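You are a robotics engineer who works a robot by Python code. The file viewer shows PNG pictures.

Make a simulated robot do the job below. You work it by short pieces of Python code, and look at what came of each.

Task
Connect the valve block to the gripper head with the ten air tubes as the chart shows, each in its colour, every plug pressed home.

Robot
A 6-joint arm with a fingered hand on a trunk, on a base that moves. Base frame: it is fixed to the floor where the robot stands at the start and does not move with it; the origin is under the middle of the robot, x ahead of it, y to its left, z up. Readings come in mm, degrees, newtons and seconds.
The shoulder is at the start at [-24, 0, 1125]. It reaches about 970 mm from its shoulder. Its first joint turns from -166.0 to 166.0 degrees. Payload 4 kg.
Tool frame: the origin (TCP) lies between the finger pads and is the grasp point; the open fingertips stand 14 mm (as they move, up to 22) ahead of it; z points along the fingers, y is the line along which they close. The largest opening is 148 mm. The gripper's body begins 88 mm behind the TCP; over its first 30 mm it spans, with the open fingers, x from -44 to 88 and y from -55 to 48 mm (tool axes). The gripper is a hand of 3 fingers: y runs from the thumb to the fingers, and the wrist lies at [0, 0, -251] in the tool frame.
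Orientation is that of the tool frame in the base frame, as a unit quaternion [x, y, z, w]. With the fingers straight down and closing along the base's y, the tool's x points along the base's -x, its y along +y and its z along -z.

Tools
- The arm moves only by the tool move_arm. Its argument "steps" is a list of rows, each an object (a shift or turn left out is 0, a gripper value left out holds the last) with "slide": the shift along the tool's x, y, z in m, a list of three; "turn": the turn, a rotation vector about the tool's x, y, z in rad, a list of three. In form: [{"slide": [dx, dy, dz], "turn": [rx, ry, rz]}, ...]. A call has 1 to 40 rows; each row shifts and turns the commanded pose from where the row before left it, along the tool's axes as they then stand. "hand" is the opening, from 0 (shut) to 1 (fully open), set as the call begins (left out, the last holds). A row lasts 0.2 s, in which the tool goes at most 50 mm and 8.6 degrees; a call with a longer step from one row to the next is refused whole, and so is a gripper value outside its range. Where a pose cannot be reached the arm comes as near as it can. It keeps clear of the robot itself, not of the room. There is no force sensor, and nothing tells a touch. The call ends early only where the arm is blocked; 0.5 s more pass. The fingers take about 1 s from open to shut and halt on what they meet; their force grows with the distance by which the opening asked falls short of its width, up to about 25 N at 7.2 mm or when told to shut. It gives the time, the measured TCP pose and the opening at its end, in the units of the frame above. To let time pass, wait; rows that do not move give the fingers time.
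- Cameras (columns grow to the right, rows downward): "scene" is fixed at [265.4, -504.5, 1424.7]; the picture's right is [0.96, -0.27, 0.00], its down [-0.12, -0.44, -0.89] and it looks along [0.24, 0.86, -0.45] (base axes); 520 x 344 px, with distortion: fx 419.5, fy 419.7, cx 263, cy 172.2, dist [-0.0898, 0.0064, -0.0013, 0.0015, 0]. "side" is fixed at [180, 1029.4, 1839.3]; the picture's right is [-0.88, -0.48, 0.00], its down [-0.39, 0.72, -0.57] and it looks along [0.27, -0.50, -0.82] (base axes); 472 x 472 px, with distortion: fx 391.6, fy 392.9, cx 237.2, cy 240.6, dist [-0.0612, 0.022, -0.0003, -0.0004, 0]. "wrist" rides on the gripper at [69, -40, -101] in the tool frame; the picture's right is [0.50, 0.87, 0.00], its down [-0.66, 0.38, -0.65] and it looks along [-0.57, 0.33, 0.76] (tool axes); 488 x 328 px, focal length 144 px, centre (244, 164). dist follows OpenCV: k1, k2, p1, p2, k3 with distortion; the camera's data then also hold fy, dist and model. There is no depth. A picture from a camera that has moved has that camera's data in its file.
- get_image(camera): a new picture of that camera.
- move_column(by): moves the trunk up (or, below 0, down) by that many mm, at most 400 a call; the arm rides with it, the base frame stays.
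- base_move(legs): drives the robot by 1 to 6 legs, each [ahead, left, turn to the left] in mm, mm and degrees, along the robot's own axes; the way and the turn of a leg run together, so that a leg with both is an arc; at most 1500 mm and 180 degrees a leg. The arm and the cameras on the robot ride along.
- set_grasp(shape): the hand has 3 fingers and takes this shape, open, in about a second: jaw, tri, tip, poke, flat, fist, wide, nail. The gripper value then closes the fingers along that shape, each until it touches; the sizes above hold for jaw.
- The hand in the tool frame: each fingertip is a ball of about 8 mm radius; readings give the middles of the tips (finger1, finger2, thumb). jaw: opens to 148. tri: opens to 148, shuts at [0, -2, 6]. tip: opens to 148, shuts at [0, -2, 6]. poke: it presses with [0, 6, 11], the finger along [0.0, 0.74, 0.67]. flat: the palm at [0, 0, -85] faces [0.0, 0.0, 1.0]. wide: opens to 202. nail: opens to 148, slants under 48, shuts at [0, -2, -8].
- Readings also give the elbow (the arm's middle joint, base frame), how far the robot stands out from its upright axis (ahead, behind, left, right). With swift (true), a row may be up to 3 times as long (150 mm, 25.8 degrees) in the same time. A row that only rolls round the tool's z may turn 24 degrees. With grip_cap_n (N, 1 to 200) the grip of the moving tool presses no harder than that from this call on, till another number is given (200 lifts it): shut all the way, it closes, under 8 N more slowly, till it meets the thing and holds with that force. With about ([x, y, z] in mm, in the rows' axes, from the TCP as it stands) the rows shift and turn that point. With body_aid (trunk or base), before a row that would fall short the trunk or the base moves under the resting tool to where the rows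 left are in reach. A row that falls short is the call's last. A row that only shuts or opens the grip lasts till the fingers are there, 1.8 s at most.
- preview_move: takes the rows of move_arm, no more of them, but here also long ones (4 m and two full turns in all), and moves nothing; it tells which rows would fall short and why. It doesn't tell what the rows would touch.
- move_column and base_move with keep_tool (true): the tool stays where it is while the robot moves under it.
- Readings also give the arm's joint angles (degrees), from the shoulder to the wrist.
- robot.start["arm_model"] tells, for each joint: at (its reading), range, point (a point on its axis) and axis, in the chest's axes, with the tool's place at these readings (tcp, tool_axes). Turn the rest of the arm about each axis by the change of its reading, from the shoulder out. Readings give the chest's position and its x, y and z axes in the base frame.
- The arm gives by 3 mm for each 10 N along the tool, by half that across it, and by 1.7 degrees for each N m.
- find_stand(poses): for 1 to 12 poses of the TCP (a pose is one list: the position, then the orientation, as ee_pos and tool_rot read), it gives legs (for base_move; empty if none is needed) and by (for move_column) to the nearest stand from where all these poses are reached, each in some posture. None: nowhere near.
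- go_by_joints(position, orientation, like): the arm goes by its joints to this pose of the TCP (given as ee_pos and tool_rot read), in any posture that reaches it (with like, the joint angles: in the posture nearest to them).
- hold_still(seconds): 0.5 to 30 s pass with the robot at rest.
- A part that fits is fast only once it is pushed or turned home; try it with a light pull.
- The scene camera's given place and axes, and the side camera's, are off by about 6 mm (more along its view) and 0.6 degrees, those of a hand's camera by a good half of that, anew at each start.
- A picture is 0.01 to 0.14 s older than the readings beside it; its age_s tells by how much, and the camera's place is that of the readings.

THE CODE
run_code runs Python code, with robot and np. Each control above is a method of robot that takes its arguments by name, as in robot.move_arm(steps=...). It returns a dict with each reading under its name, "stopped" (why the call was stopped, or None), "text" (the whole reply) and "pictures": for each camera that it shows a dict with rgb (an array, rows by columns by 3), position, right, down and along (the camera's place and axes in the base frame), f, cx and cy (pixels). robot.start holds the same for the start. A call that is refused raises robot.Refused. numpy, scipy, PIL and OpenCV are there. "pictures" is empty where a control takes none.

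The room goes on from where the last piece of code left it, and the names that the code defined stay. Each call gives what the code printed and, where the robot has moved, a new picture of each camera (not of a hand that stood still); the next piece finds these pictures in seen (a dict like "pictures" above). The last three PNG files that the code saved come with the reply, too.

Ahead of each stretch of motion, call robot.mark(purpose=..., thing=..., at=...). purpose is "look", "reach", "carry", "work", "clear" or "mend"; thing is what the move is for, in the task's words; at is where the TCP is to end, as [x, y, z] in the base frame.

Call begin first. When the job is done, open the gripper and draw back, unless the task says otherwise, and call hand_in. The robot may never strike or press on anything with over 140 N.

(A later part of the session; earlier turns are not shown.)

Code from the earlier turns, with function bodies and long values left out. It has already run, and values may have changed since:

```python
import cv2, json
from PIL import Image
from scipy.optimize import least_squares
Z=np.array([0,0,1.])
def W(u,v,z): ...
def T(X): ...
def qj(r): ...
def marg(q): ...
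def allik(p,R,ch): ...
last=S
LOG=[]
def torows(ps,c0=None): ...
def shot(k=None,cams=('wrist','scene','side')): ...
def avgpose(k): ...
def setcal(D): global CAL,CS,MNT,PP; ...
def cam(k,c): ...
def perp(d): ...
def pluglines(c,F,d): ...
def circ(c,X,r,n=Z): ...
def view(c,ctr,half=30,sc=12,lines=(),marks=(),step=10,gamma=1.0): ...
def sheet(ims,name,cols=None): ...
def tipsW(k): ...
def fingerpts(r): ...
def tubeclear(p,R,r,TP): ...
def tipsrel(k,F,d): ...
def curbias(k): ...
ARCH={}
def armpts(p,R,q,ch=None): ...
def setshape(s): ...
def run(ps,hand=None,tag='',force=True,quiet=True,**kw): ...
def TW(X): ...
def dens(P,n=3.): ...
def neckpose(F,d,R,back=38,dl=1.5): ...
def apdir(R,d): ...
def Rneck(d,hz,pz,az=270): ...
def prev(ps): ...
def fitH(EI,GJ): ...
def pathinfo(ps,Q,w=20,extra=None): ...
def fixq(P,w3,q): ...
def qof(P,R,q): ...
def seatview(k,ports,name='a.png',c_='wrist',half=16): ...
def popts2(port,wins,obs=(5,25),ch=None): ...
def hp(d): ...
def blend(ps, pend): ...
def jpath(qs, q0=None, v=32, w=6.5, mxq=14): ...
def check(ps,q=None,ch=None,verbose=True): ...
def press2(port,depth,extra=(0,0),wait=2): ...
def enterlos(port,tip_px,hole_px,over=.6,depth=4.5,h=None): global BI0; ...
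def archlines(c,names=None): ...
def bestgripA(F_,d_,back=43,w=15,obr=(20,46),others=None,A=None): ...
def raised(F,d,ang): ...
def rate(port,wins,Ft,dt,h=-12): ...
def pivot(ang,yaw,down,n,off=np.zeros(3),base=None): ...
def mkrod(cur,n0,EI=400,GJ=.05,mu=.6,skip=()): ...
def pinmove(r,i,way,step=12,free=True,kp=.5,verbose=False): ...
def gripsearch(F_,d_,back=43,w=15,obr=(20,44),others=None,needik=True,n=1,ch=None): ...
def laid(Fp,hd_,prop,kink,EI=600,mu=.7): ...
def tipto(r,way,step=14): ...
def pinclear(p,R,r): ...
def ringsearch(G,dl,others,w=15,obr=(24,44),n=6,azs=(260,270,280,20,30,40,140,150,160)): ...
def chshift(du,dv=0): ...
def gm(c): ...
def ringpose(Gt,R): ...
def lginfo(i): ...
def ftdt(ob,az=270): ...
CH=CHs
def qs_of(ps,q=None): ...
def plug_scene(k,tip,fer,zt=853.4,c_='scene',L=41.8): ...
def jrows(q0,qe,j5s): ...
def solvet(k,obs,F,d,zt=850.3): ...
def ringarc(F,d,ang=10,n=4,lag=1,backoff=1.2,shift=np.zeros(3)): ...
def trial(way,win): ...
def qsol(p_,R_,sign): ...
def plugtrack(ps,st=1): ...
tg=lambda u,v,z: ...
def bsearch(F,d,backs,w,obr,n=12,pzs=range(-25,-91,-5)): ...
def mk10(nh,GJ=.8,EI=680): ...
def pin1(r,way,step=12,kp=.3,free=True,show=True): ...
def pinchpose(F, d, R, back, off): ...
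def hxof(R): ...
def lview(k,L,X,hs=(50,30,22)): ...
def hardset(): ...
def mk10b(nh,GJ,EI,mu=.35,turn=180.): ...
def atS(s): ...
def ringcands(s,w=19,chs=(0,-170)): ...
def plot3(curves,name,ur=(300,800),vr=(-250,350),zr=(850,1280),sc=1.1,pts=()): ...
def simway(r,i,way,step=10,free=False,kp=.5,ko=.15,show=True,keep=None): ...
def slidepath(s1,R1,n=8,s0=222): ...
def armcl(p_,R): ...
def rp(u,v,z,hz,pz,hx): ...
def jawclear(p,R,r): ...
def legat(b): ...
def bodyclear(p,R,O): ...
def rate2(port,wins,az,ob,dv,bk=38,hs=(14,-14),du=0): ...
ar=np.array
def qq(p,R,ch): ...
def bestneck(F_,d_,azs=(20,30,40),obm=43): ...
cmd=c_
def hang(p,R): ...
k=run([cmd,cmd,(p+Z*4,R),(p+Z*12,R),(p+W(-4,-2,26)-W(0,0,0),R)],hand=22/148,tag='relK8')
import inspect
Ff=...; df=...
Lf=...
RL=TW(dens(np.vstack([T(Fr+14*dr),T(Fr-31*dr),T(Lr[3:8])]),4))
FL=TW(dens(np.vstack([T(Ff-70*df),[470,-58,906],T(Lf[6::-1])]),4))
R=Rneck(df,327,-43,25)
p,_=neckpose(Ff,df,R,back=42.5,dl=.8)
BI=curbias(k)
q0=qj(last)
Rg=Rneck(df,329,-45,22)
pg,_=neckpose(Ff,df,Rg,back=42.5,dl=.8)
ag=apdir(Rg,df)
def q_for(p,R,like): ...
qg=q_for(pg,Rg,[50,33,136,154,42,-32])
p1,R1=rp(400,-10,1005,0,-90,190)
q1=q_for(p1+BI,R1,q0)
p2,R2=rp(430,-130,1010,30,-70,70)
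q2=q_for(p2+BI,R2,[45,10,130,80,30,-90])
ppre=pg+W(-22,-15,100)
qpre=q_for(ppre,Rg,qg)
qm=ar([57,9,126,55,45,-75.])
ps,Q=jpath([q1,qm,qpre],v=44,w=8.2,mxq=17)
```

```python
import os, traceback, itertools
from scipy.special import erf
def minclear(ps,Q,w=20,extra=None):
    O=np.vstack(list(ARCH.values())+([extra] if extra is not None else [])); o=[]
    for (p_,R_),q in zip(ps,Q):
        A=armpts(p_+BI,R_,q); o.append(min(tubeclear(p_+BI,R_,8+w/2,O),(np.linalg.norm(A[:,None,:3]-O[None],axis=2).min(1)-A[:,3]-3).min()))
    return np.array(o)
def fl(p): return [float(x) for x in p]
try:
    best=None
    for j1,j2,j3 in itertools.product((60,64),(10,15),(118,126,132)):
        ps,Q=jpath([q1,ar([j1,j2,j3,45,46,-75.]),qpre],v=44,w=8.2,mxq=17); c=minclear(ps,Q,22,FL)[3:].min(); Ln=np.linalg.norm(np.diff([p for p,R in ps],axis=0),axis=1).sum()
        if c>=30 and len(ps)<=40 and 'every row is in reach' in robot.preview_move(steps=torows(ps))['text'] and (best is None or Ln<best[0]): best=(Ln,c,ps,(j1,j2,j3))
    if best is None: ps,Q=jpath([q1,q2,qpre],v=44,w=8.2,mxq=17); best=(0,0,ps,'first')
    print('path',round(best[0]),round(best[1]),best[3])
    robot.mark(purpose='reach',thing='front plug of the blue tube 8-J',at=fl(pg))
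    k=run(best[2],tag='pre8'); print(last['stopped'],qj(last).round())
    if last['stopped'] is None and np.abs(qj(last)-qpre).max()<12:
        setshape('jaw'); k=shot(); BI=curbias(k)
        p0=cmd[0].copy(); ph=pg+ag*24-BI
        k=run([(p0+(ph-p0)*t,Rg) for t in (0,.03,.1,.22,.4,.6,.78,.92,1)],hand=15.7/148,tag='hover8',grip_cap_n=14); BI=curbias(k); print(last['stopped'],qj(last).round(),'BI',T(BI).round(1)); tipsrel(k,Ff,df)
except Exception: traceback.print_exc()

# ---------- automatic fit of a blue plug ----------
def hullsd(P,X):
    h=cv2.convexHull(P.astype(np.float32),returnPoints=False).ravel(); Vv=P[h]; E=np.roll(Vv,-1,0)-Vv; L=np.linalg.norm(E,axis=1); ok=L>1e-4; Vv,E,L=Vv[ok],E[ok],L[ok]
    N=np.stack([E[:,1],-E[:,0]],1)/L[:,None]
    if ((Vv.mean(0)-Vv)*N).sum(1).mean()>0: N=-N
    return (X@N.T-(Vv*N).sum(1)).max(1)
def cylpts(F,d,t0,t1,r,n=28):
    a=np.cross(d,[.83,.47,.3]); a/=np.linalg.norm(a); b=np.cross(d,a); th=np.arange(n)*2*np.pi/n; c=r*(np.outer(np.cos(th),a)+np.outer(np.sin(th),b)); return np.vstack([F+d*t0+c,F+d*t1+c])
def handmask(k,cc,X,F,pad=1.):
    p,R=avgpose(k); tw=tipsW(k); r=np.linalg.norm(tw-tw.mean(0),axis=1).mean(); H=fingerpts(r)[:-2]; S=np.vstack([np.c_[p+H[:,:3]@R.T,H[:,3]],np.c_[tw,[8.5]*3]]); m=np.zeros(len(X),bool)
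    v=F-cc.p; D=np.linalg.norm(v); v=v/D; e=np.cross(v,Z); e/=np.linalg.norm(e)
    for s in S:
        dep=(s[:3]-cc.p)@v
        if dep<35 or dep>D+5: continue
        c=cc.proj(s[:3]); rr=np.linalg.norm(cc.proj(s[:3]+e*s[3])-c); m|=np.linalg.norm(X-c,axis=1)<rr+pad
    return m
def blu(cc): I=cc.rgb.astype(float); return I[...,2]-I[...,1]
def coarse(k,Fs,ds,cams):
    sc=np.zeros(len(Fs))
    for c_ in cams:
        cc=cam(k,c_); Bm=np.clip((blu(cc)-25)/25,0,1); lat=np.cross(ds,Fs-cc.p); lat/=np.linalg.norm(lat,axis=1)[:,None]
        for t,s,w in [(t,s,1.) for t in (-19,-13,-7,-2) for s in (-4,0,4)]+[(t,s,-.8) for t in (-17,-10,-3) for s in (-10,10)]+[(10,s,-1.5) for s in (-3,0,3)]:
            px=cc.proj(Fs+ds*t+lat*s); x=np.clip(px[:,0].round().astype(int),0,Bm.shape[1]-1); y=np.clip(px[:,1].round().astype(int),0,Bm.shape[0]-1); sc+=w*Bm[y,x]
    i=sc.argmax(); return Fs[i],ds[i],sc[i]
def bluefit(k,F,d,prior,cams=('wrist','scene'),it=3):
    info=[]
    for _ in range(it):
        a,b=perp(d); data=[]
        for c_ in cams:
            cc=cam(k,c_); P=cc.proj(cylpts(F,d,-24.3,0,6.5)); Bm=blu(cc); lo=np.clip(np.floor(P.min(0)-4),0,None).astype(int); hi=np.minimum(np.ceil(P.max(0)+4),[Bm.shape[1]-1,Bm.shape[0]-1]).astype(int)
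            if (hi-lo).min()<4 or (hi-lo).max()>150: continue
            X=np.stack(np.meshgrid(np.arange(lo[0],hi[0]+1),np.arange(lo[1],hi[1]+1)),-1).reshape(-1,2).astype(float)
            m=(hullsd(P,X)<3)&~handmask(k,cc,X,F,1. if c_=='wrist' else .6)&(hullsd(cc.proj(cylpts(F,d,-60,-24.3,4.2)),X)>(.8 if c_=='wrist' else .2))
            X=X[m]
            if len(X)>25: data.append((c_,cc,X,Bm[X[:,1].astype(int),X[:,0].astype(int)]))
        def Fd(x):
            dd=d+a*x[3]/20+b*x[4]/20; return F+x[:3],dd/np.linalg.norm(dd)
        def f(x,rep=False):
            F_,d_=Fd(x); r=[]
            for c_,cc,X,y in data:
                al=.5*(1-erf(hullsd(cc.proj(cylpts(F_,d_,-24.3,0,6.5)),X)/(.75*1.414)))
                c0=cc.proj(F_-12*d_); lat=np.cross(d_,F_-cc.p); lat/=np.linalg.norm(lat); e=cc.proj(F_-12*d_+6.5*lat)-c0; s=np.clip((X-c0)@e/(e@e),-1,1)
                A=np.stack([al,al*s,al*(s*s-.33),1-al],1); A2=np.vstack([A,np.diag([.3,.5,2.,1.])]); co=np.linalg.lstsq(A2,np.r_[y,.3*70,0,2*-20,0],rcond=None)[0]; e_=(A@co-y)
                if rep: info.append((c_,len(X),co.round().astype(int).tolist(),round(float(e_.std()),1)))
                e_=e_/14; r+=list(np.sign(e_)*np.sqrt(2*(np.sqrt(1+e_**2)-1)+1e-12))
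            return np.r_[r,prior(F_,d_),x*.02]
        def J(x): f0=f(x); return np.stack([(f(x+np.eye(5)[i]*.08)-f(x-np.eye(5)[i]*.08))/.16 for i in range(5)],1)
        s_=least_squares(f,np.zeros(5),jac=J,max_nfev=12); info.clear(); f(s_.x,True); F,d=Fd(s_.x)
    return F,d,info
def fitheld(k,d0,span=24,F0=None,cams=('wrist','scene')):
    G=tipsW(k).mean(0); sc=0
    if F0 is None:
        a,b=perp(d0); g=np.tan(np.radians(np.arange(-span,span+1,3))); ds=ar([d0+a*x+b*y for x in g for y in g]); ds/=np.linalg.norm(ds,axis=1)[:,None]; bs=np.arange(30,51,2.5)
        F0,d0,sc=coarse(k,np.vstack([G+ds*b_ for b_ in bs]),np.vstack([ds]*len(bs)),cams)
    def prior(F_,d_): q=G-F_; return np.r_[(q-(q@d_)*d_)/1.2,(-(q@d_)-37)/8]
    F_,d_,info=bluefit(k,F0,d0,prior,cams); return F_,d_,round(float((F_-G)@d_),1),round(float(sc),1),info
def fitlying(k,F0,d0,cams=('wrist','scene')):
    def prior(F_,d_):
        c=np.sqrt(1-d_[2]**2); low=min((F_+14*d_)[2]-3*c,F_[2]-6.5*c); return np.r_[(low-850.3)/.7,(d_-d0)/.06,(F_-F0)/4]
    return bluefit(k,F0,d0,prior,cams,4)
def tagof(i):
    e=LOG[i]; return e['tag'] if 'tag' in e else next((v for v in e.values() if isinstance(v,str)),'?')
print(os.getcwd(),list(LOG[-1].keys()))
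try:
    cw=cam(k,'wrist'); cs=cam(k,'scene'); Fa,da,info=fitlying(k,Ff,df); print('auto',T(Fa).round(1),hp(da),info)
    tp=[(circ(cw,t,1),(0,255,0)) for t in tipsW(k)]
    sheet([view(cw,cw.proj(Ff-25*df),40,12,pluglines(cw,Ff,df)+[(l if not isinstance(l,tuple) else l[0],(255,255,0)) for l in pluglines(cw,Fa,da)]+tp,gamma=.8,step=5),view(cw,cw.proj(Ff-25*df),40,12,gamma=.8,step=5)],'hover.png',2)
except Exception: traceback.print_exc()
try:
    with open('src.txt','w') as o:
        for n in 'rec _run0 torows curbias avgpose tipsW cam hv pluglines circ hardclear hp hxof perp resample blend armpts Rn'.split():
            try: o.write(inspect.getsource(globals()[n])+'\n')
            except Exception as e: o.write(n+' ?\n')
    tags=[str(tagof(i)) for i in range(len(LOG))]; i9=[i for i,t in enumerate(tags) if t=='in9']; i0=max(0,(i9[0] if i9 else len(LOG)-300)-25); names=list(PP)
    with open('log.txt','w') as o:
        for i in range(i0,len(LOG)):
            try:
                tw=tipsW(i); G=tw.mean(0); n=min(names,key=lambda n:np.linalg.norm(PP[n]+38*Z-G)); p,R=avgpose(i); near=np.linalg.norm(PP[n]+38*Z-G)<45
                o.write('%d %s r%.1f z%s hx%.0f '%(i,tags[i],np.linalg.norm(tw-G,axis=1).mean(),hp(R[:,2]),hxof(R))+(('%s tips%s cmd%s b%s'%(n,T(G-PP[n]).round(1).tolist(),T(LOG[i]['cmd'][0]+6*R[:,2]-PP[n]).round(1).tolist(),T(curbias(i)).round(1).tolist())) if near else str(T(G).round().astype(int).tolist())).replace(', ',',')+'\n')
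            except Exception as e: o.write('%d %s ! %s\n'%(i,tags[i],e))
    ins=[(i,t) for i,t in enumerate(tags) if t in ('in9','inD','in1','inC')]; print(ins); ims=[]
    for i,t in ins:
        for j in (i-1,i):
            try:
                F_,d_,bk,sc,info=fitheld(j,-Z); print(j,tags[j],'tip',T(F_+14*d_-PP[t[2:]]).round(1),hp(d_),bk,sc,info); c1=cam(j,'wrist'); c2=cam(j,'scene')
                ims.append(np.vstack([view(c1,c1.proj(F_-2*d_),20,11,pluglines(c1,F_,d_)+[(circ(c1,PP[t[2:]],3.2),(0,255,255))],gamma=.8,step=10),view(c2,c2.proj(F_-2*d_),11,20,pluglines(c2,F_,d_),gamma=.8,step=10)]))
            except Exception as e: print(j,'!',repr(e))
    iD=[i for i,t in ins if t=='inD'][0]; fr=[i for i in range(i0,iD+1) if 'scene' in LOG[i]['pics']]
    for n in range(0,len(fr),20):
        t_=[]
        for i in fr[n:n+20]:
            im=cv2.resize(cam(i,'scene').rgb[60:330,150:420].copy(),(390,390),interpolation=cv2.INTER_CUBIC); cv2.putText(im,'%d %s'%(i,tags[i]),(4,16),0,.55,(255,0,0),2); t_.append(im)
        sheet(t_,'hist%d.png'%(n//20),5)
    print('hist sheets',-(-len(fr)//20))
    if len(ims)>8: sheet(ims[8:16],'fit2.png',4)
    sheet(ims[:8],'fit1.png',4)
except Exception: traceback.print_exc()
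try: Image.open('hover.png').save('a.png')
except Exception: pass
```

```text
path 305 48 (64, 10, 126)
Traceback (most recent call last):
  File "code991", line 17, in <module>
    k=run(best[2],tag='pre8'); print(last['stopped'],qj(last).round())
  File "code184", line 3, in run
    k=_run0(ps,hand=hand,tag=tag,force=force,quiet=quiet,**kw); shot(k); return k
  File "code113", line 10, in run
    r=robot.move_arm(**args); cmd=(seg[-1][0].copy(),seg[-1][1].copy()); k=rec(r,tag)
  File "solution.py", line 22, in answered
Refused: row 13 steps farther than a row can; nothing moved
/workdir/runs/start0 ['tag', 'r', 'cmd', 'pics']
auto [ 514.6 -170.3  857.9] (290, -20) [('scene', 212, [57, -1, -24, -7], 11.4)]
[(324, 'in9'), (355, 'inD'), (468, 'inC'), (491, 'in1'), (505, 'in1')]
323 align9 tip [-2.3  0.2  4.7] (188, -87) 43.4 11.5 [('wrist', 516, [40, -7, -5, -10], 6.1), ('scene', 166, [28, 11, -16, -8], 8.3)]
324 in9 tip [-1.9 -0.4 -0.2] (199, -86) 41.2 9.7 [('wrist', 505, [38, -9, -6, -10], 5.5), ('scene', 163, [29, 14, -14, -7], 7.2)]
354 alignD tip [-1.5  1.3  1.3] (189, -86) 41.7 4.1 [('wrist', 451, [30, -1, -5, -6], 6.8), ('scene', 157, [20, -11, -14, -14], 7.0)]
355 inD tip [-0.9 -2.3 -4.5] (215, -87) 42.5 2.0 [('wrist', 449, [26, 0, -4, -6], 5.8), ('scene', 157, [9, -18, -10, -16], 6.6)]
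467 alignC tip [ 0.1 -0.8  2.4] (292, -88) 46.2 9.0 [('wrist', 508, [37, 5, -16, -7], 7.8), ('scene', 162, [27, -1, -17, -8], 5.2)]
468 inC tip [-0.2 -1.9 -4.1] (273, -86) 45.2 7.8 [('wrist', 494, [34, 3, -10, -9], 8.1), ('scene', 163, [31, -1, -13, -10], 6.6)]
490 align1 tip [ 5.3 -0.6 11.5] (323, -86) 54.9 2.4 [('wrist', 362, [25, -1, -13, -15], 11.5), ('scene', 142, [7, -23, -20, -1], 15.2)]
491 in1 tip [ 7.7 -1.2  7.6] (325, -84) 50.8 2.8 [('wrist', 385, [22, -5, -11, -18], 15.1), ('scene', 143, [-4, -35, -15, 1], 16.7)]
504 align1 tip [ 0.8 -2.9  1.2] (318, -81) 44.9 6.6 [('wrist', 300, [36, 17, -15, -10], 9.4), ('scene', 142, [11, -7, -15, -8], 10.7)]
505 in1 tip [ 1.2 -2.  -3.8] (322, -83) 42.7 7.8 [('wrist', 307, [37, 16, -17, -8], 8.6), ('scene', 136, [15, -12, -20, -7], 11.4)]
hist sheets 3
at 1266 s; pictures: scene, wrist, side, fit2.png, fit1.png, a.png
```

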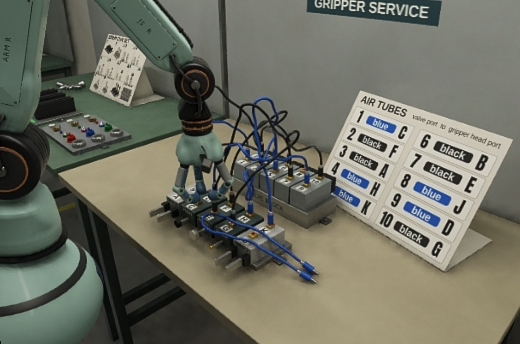

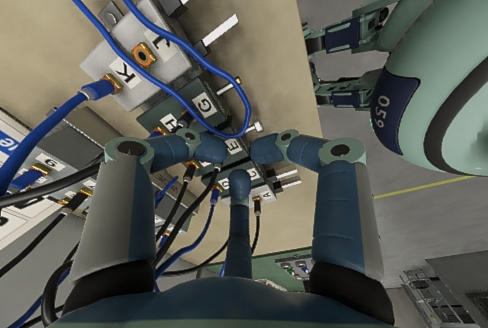

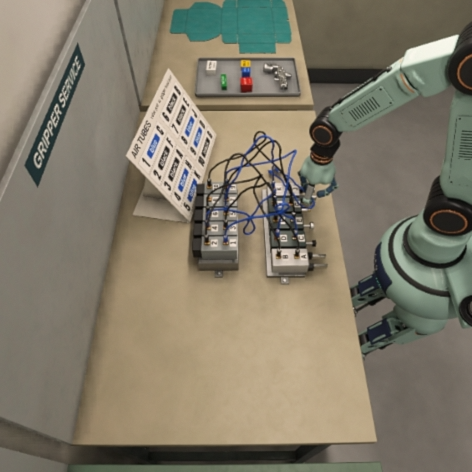

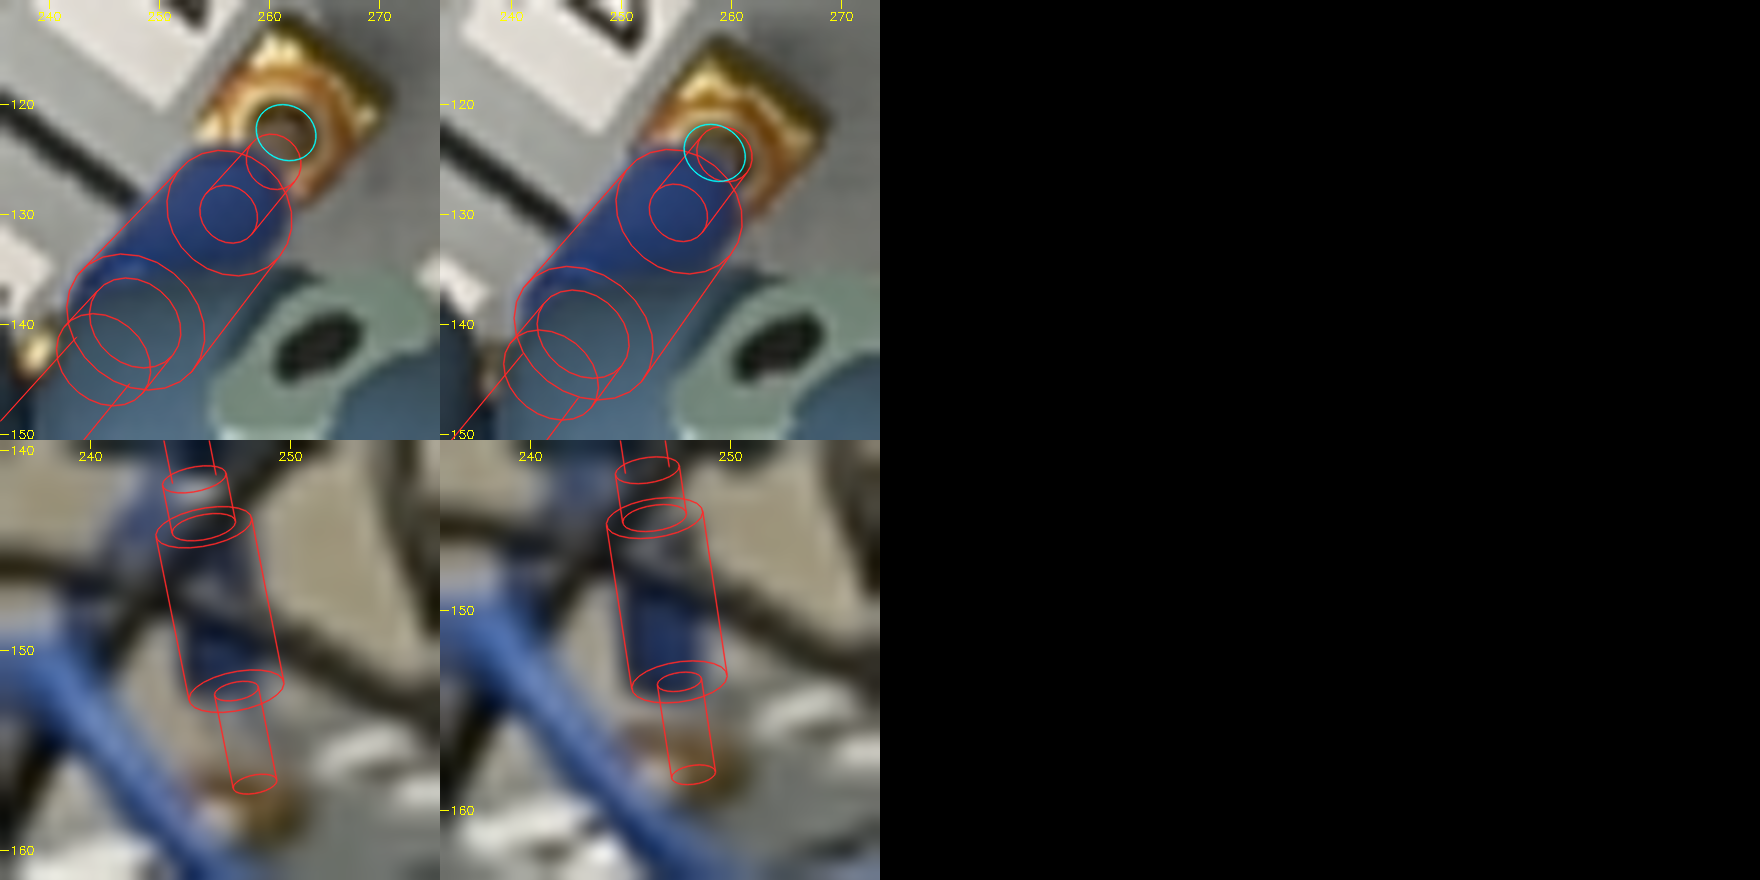

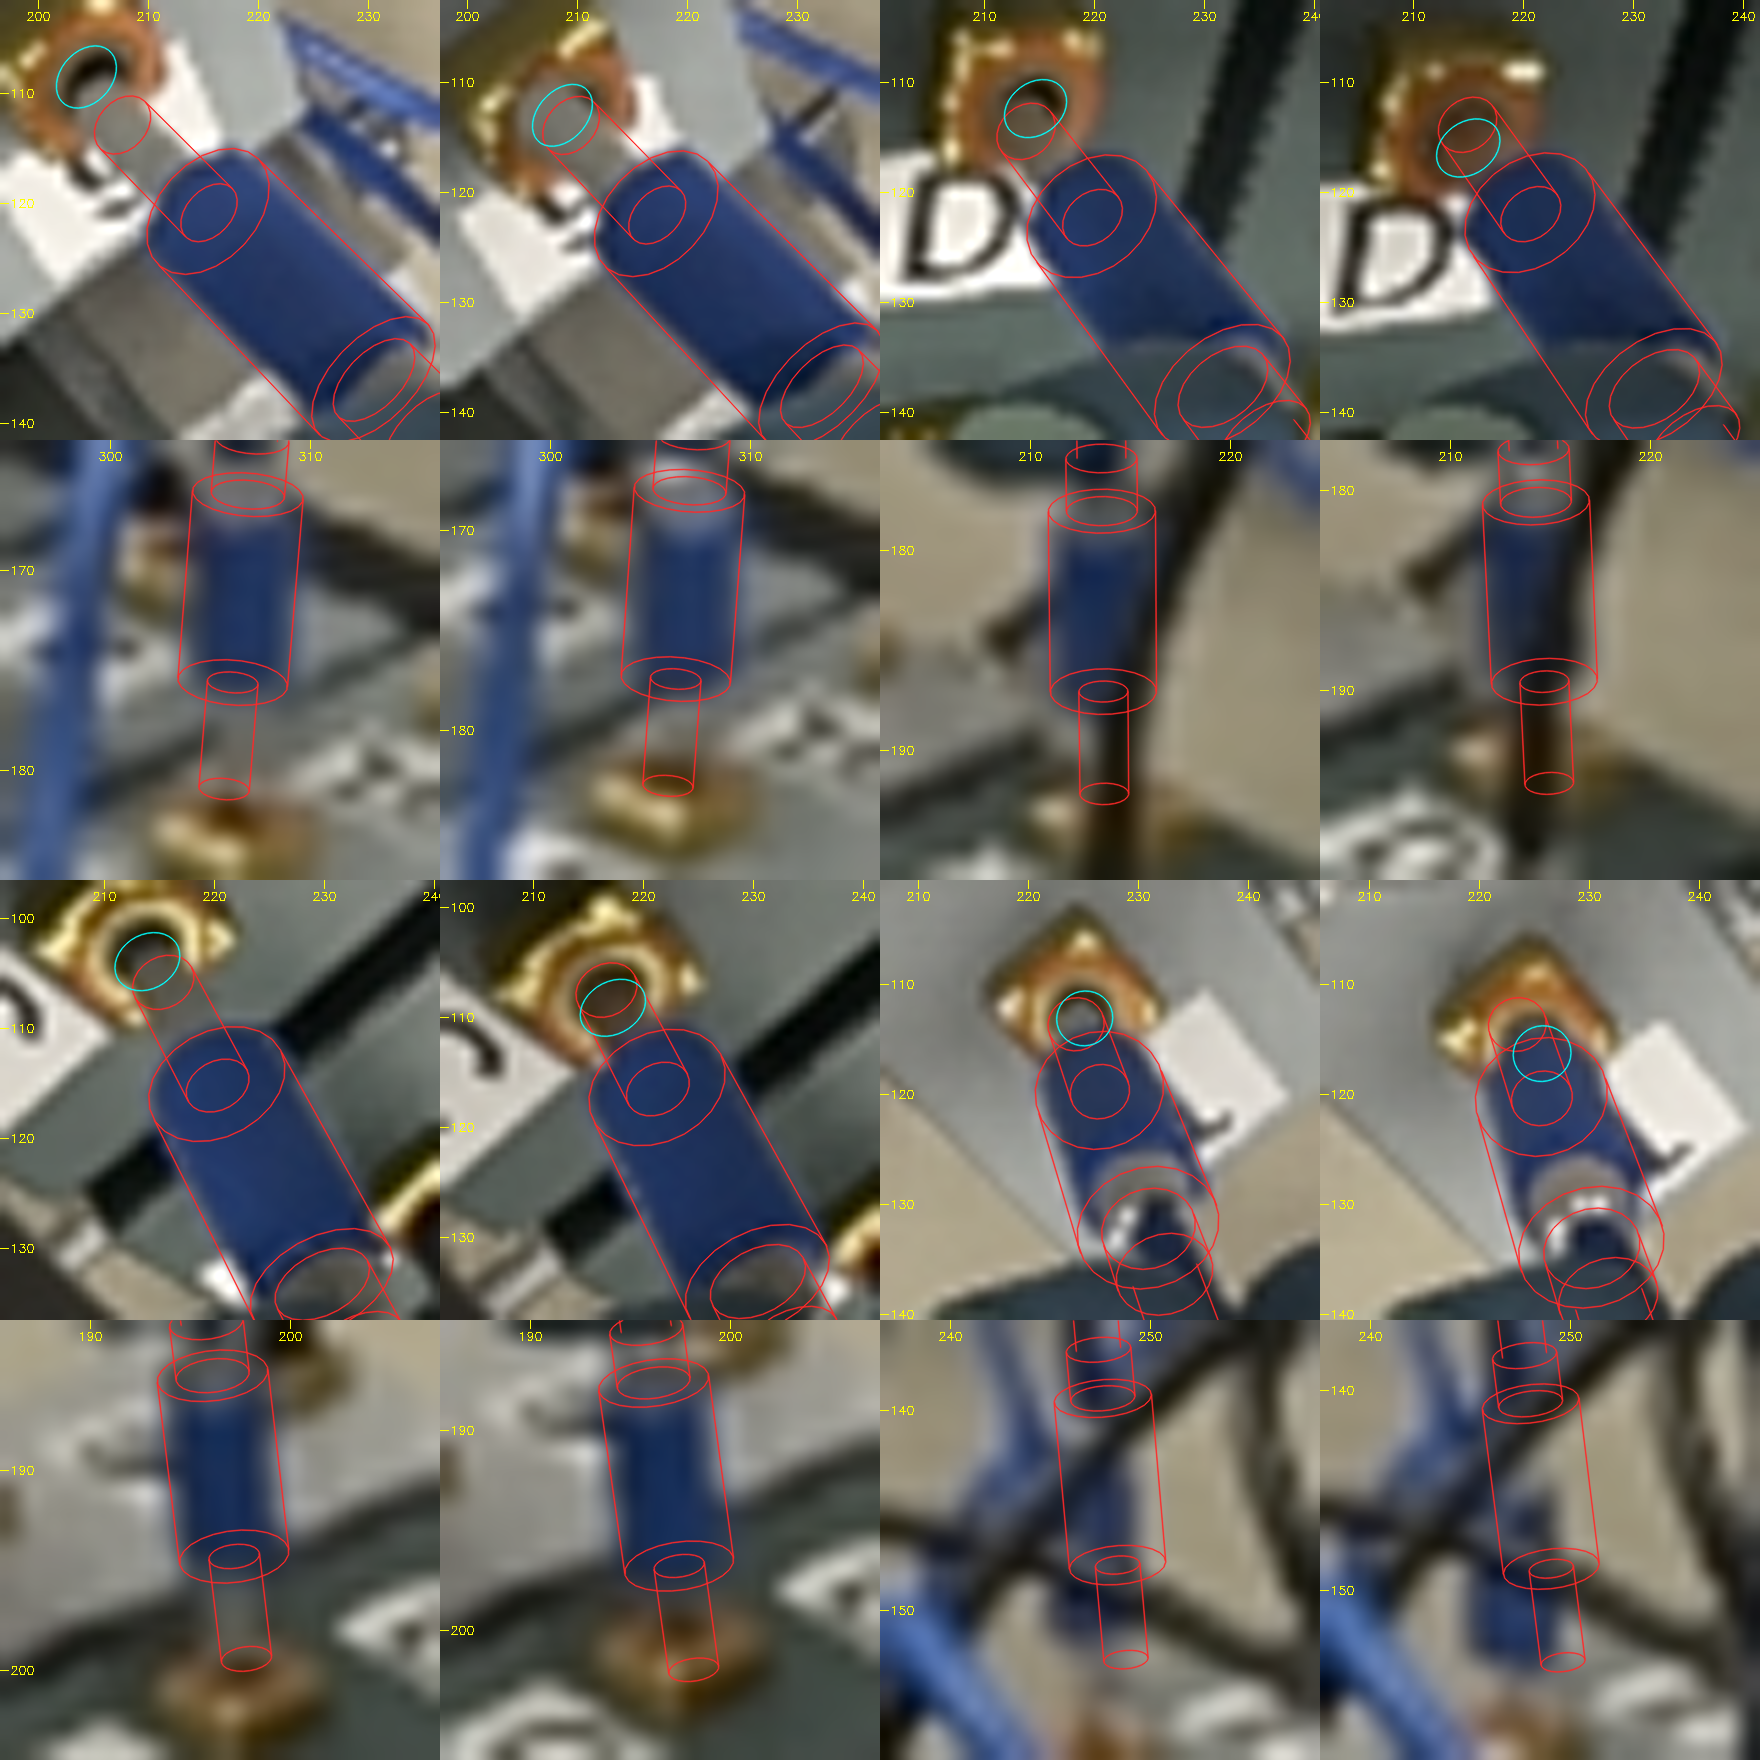

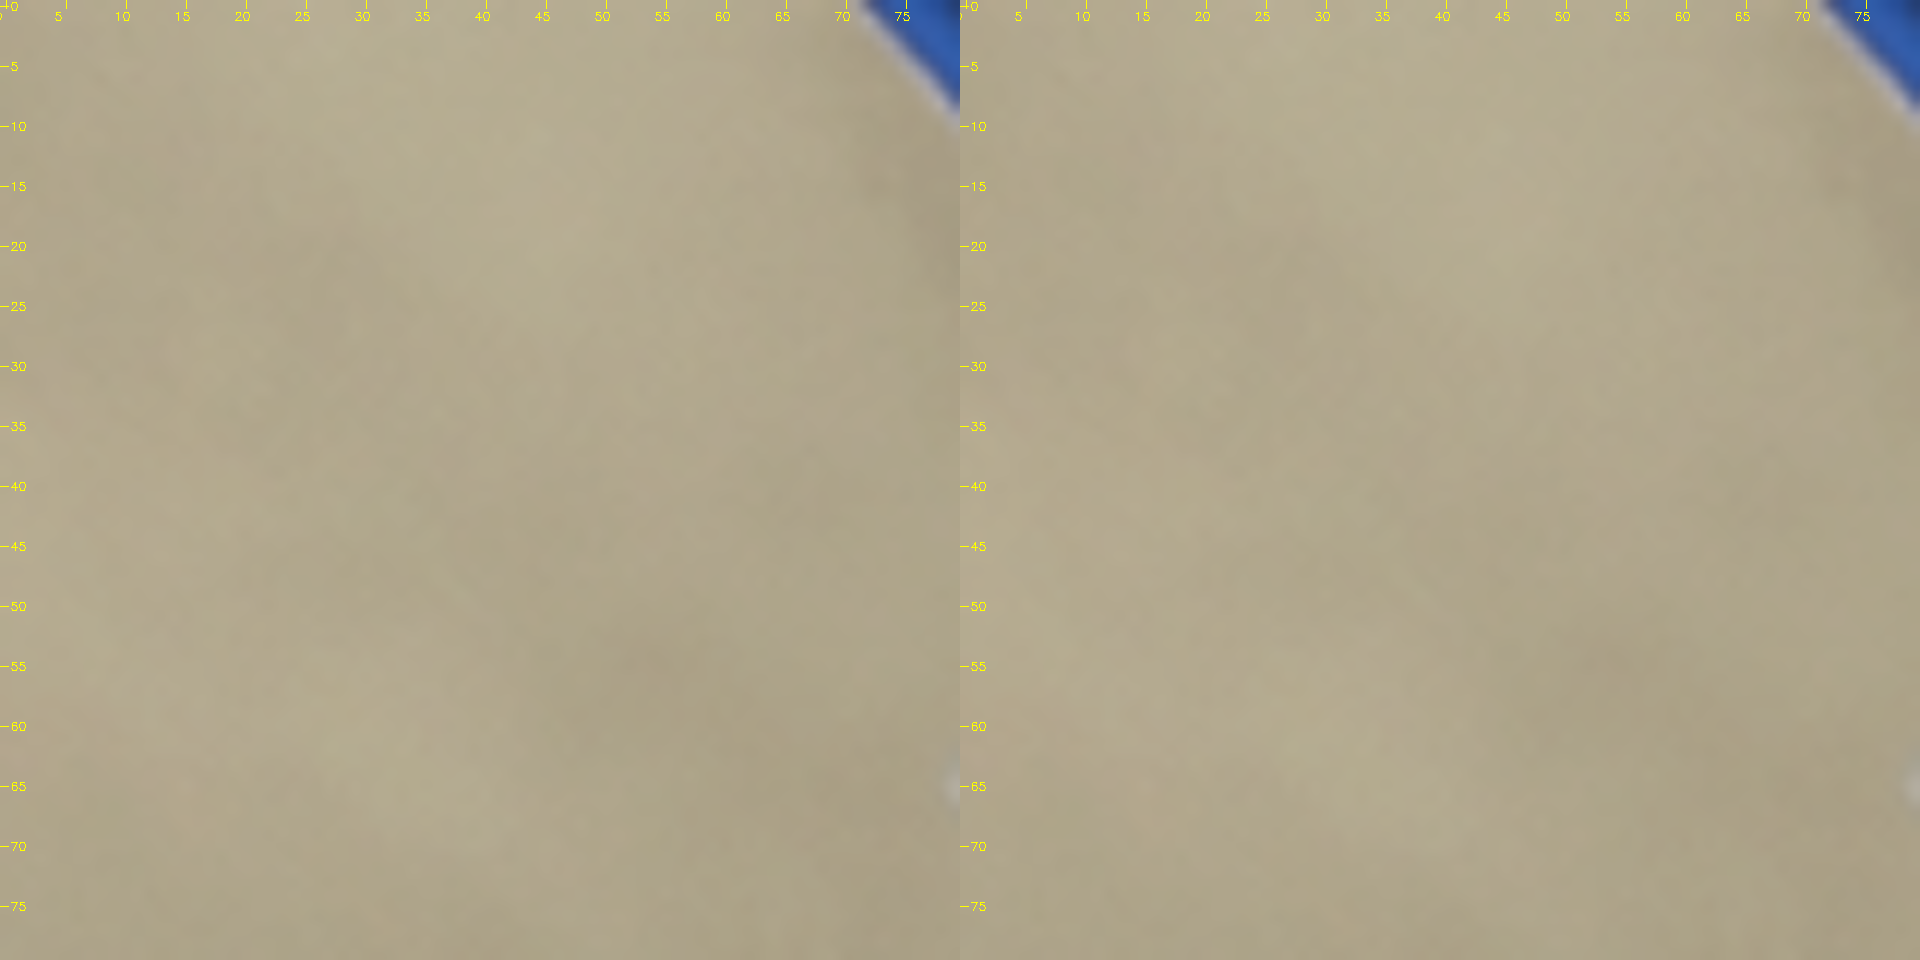

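View /workdir/runs/start0/src.txt

```text
     1	def rec(r,tag=''):
     2	    global last,CH
     3	    last=r; CH=chest(r)
     4	    e={'tag':tag,'r':{k:v for k,v in r.items() if k!='pictures'},'cmd':(cmd[0].copy(),cmd[1].copy()),'pics':dict(r.get('pictures',{}))}
     5	    LOG.append(e); return len(LOG)-1
     6	
     7	def run(ps,hand=None,tag='',force=False,quiet=False,**kw):
     8	    global cmd,HAND
     9	    ok,md,cl,q=check(ps,verbose=not quiet)
    10	    if not ok or md>32 or (not force and cl[0]<0): raise RuntimeError('path not ok %s %s %s %s'%(ok,md,cl,q.round()))
    11	    for i in range(0,len(ps),40):
    12	        seg=ps[i:i+40]; args=dict(steps=torows(seg),**kw)
    13	        if hand is not None: args['hand']=float(hand); HAND=hand
    14	        r=robot.move_arm(**args); cmd=(seg[-1][0].copy(),seg[-1][1].copy()); k=rec(r,tag)
    15	        if r['stopped'] or np.linalg.norm(np.array(r['ee_pos'])-cmd[0])>16:
    16	            report(r); print(r['text']); cmd=(pose(r)[0]-BI,pose(r)[1]); raise RuntimeError('stopped')
    17	    report(r); return k
    18	
    19	def torows(ps,c0=None):
    20	    p,R=c0 or cmd; rows=[]
    21	    for pp,RR in ps:
    22	        rows.append({'slide':[float(x) for x in R.T@(pp-p)/1000],'turn':[float(x) for x in lg(R.T@RR)]}); p,R=pp,RR
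    23	    return rows
    24	
    25	def curbias(k): return avgpose(k)[0]-LOG[k]['cmd'][0]
    26	
    27	def avgpose(k):
    28	    e=LOG[k]; p,R=pose(e['r']); c=Cam(e['pics']['wrist']); R2=c.R.T@MR; p2=c.p-R2@MP; p3,R3=fk(qj(e['r']),chest(e['r']))[:2]
    29	    return (p+p3+p2*.6)/2.6, Rot.from_matrix([R,R2,R3,R3]).mean().as_matrix()
    30	
    31	def tipsW(k):
    32	    p,R=avgpose(k); return p+np.array(LOG[k]['r']['fingertips'])@R.T
    33	
    34	def cam(k,c):
    35	    if c=='wrist': return mkw(*avgpose(k),MNT,pic(k,c))
    36	    o=CS[c].copy(); o.rgb=pic(k,c); return o
    37	
    38	def hv(ks,port,half=20,sc=16,gam=.6,zz=8):
    39	    ims=[]
    40	    for kk in ks:
    41	        cc=cam(kk,'wrist'); ims.append(view(cc,cc.proj(PP[port]+Z*zz),half,sc,pluglines(cc,PP[port],-Z),gamma=gam,step=2))
    42	    sheet(ims,'a.png',3 if len(ks)>2 else len(ks))
    43	
    44	def pluglines(c,F,d):
    45	    out=[]; a,b=perp(d); th=np.linspace(0,2*np.pi,25)
    46	    for s0,s1,r in plugsegs():
    47	        n=np.cross(d,F-c.p); n/=np.linalg.norm(n)
    48	        for sg in (1,-1): out.append(c.proj(np.array([F+d*s0+sg*r*n,F+d*s1+sg*r*n])))
    49	        if r!=PL['rc']:
    50	            for s in (s0,s1): out.append(c.proj(F+d*s+r*(np.outer(np.cos(th),a)+np.outer(np.sin(th),b))))
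    51	    return out
    52	
    53	def circ(c,X,r,n=Z):
    54	    a,b=perp(n); th=np.linspace(0,2*np.pi,37); return c.proj(X+r*(np.outer(np.cos(th),a)+np.outer(np.sin(th),b)))
    55	
    56	def hardclear(p,R,r,plugs=(),who=False):
    57	    H=np.vstack([fingerpts(r),[[0,0,-150,38],[0,0,-200,42],[0,0,-250,55]]]); X=T(p+H[:,:3]@R.T); o=[]
    58	    bx=[('head',(448,-58,850),(551,250,906)),('rail',(440,-66,850),(567,258,872)),('valve',(650,-43,850),(781,228,941)),('vbase',(648,-50,850),(775,238,897)),('table',(335,-500,818),(1040,690,850.3))]
    59	    for n,P in PP.items():
    60	        t=T(P); bx.append((n,t-[8,8,9],t+[8,8,0]))
    61	    for n,lo,hi in bx: e=np.linalg.norm(np.maximum(0,np.maximum(np.array(lo)-X,X-np.array(hi))),axis=1)-H[:,3]; o.append((e.min(),n,int(e.argmin())))
    62	    for n in plugs:
    63	        t=T(PP[n]); dz=np.maximum(0,X[:,2]-t[2]-28); e=np.hypot(np.hypot(X[:,0]-t[0],X[:,1]-t[1]),dz)-6.5-H[:,3]; o.append((e.min(),'plug'+n,int(e.argmin())))
    64	    m=min(o); return (round(float(m[0]),1),m[1],'f%d.%d'%(m[2]//19,m[2]%19)) if who else m[0]
    65	
    66	def hp(d): return round(float(hdg_(d))),round(float(np.degrees(np.arcsin(np.clip(d[2],-1,1)))))
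    67	
    68	def hxof(R):
    69	    y=T(R[:,1]); return (np.degrees(np.arctan2(-y[1],-y[0]))-90)%360
    70	
    71	def perp(d):
    72	    a=np.cross(d,[0,0,1.]) if abs(d[2])<.9 else np.cross(d,[1.,0,0]); a/=np.linalg.norm(a); return a,np.cross(d,a)
    73	
    74	def resample(D,v=40,w=7,ease=True):
    75	    P=np.array([d[0] for d in D]); Rs=Rot.from_matrix([d[1] for d in D])
    76	    c=np.r_[0,np.cumsum(np.maximum(np.linalg.norm(np.diff(P,axis=0),axis=1)/v,np.degrees((Rs[1:]*Rs[:-1].inv()).magnitude())/w)+1e-9)]
    77	    n=max(1,int(np.ceil(c[-1]))); wts=np.ones(n)
    78	    if ease and c[-1]>2:
    79	        wts=np.r_[.5,np.ones(max(1,int(np.ceil(c[-1]-1.35)))),.6,.25]
    80	    s=np.clip(np.cumsum(wts)/wts.sum()*c[-1],0,c[-1])
    81	    Pp=np.stack([np.interp(s,c,P[:,i]) for i in range(3)],1); Rr=Slerp(c,Rs)(s).as_matrix()
    82	    return list(zip(Pp,Rr))
    83	
    84	def blend(ps,pend):
    85	    # spread the change of the arm's offset over the rows so that the last row is pend
    86	    dp=pend[0]-ps[-1][0]; dr=lg(pend[1]@ps[-1][1].T); n=len(ps); return [(p_+dp*(i+1)/n,rv(dr*(i+1)/n)@R_) for i,(p_,R_) in enumerate(ps)]
    87	
    88	def armpts(p,R,q,ch=None):
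    89	    pts=fk(q,ch or CH)[2]; return np.array([np.r_[pts[2]+(pts[4]-pts[2])*a,52] for a in np.linspace(0,1,9)]+[np.r_[p-R[:,2]*z,r] for z,r in [(150,36),(190,40),(225,48)]])
    90	
    91	def Rn(h,pitch=0):
    92	    d=hd(h); R=np.stack([d,np.cross(-Z,d),-Z],1); return rv(np.cross(d,Z)*np.radians(pitch))@R
    93	
    94	
```

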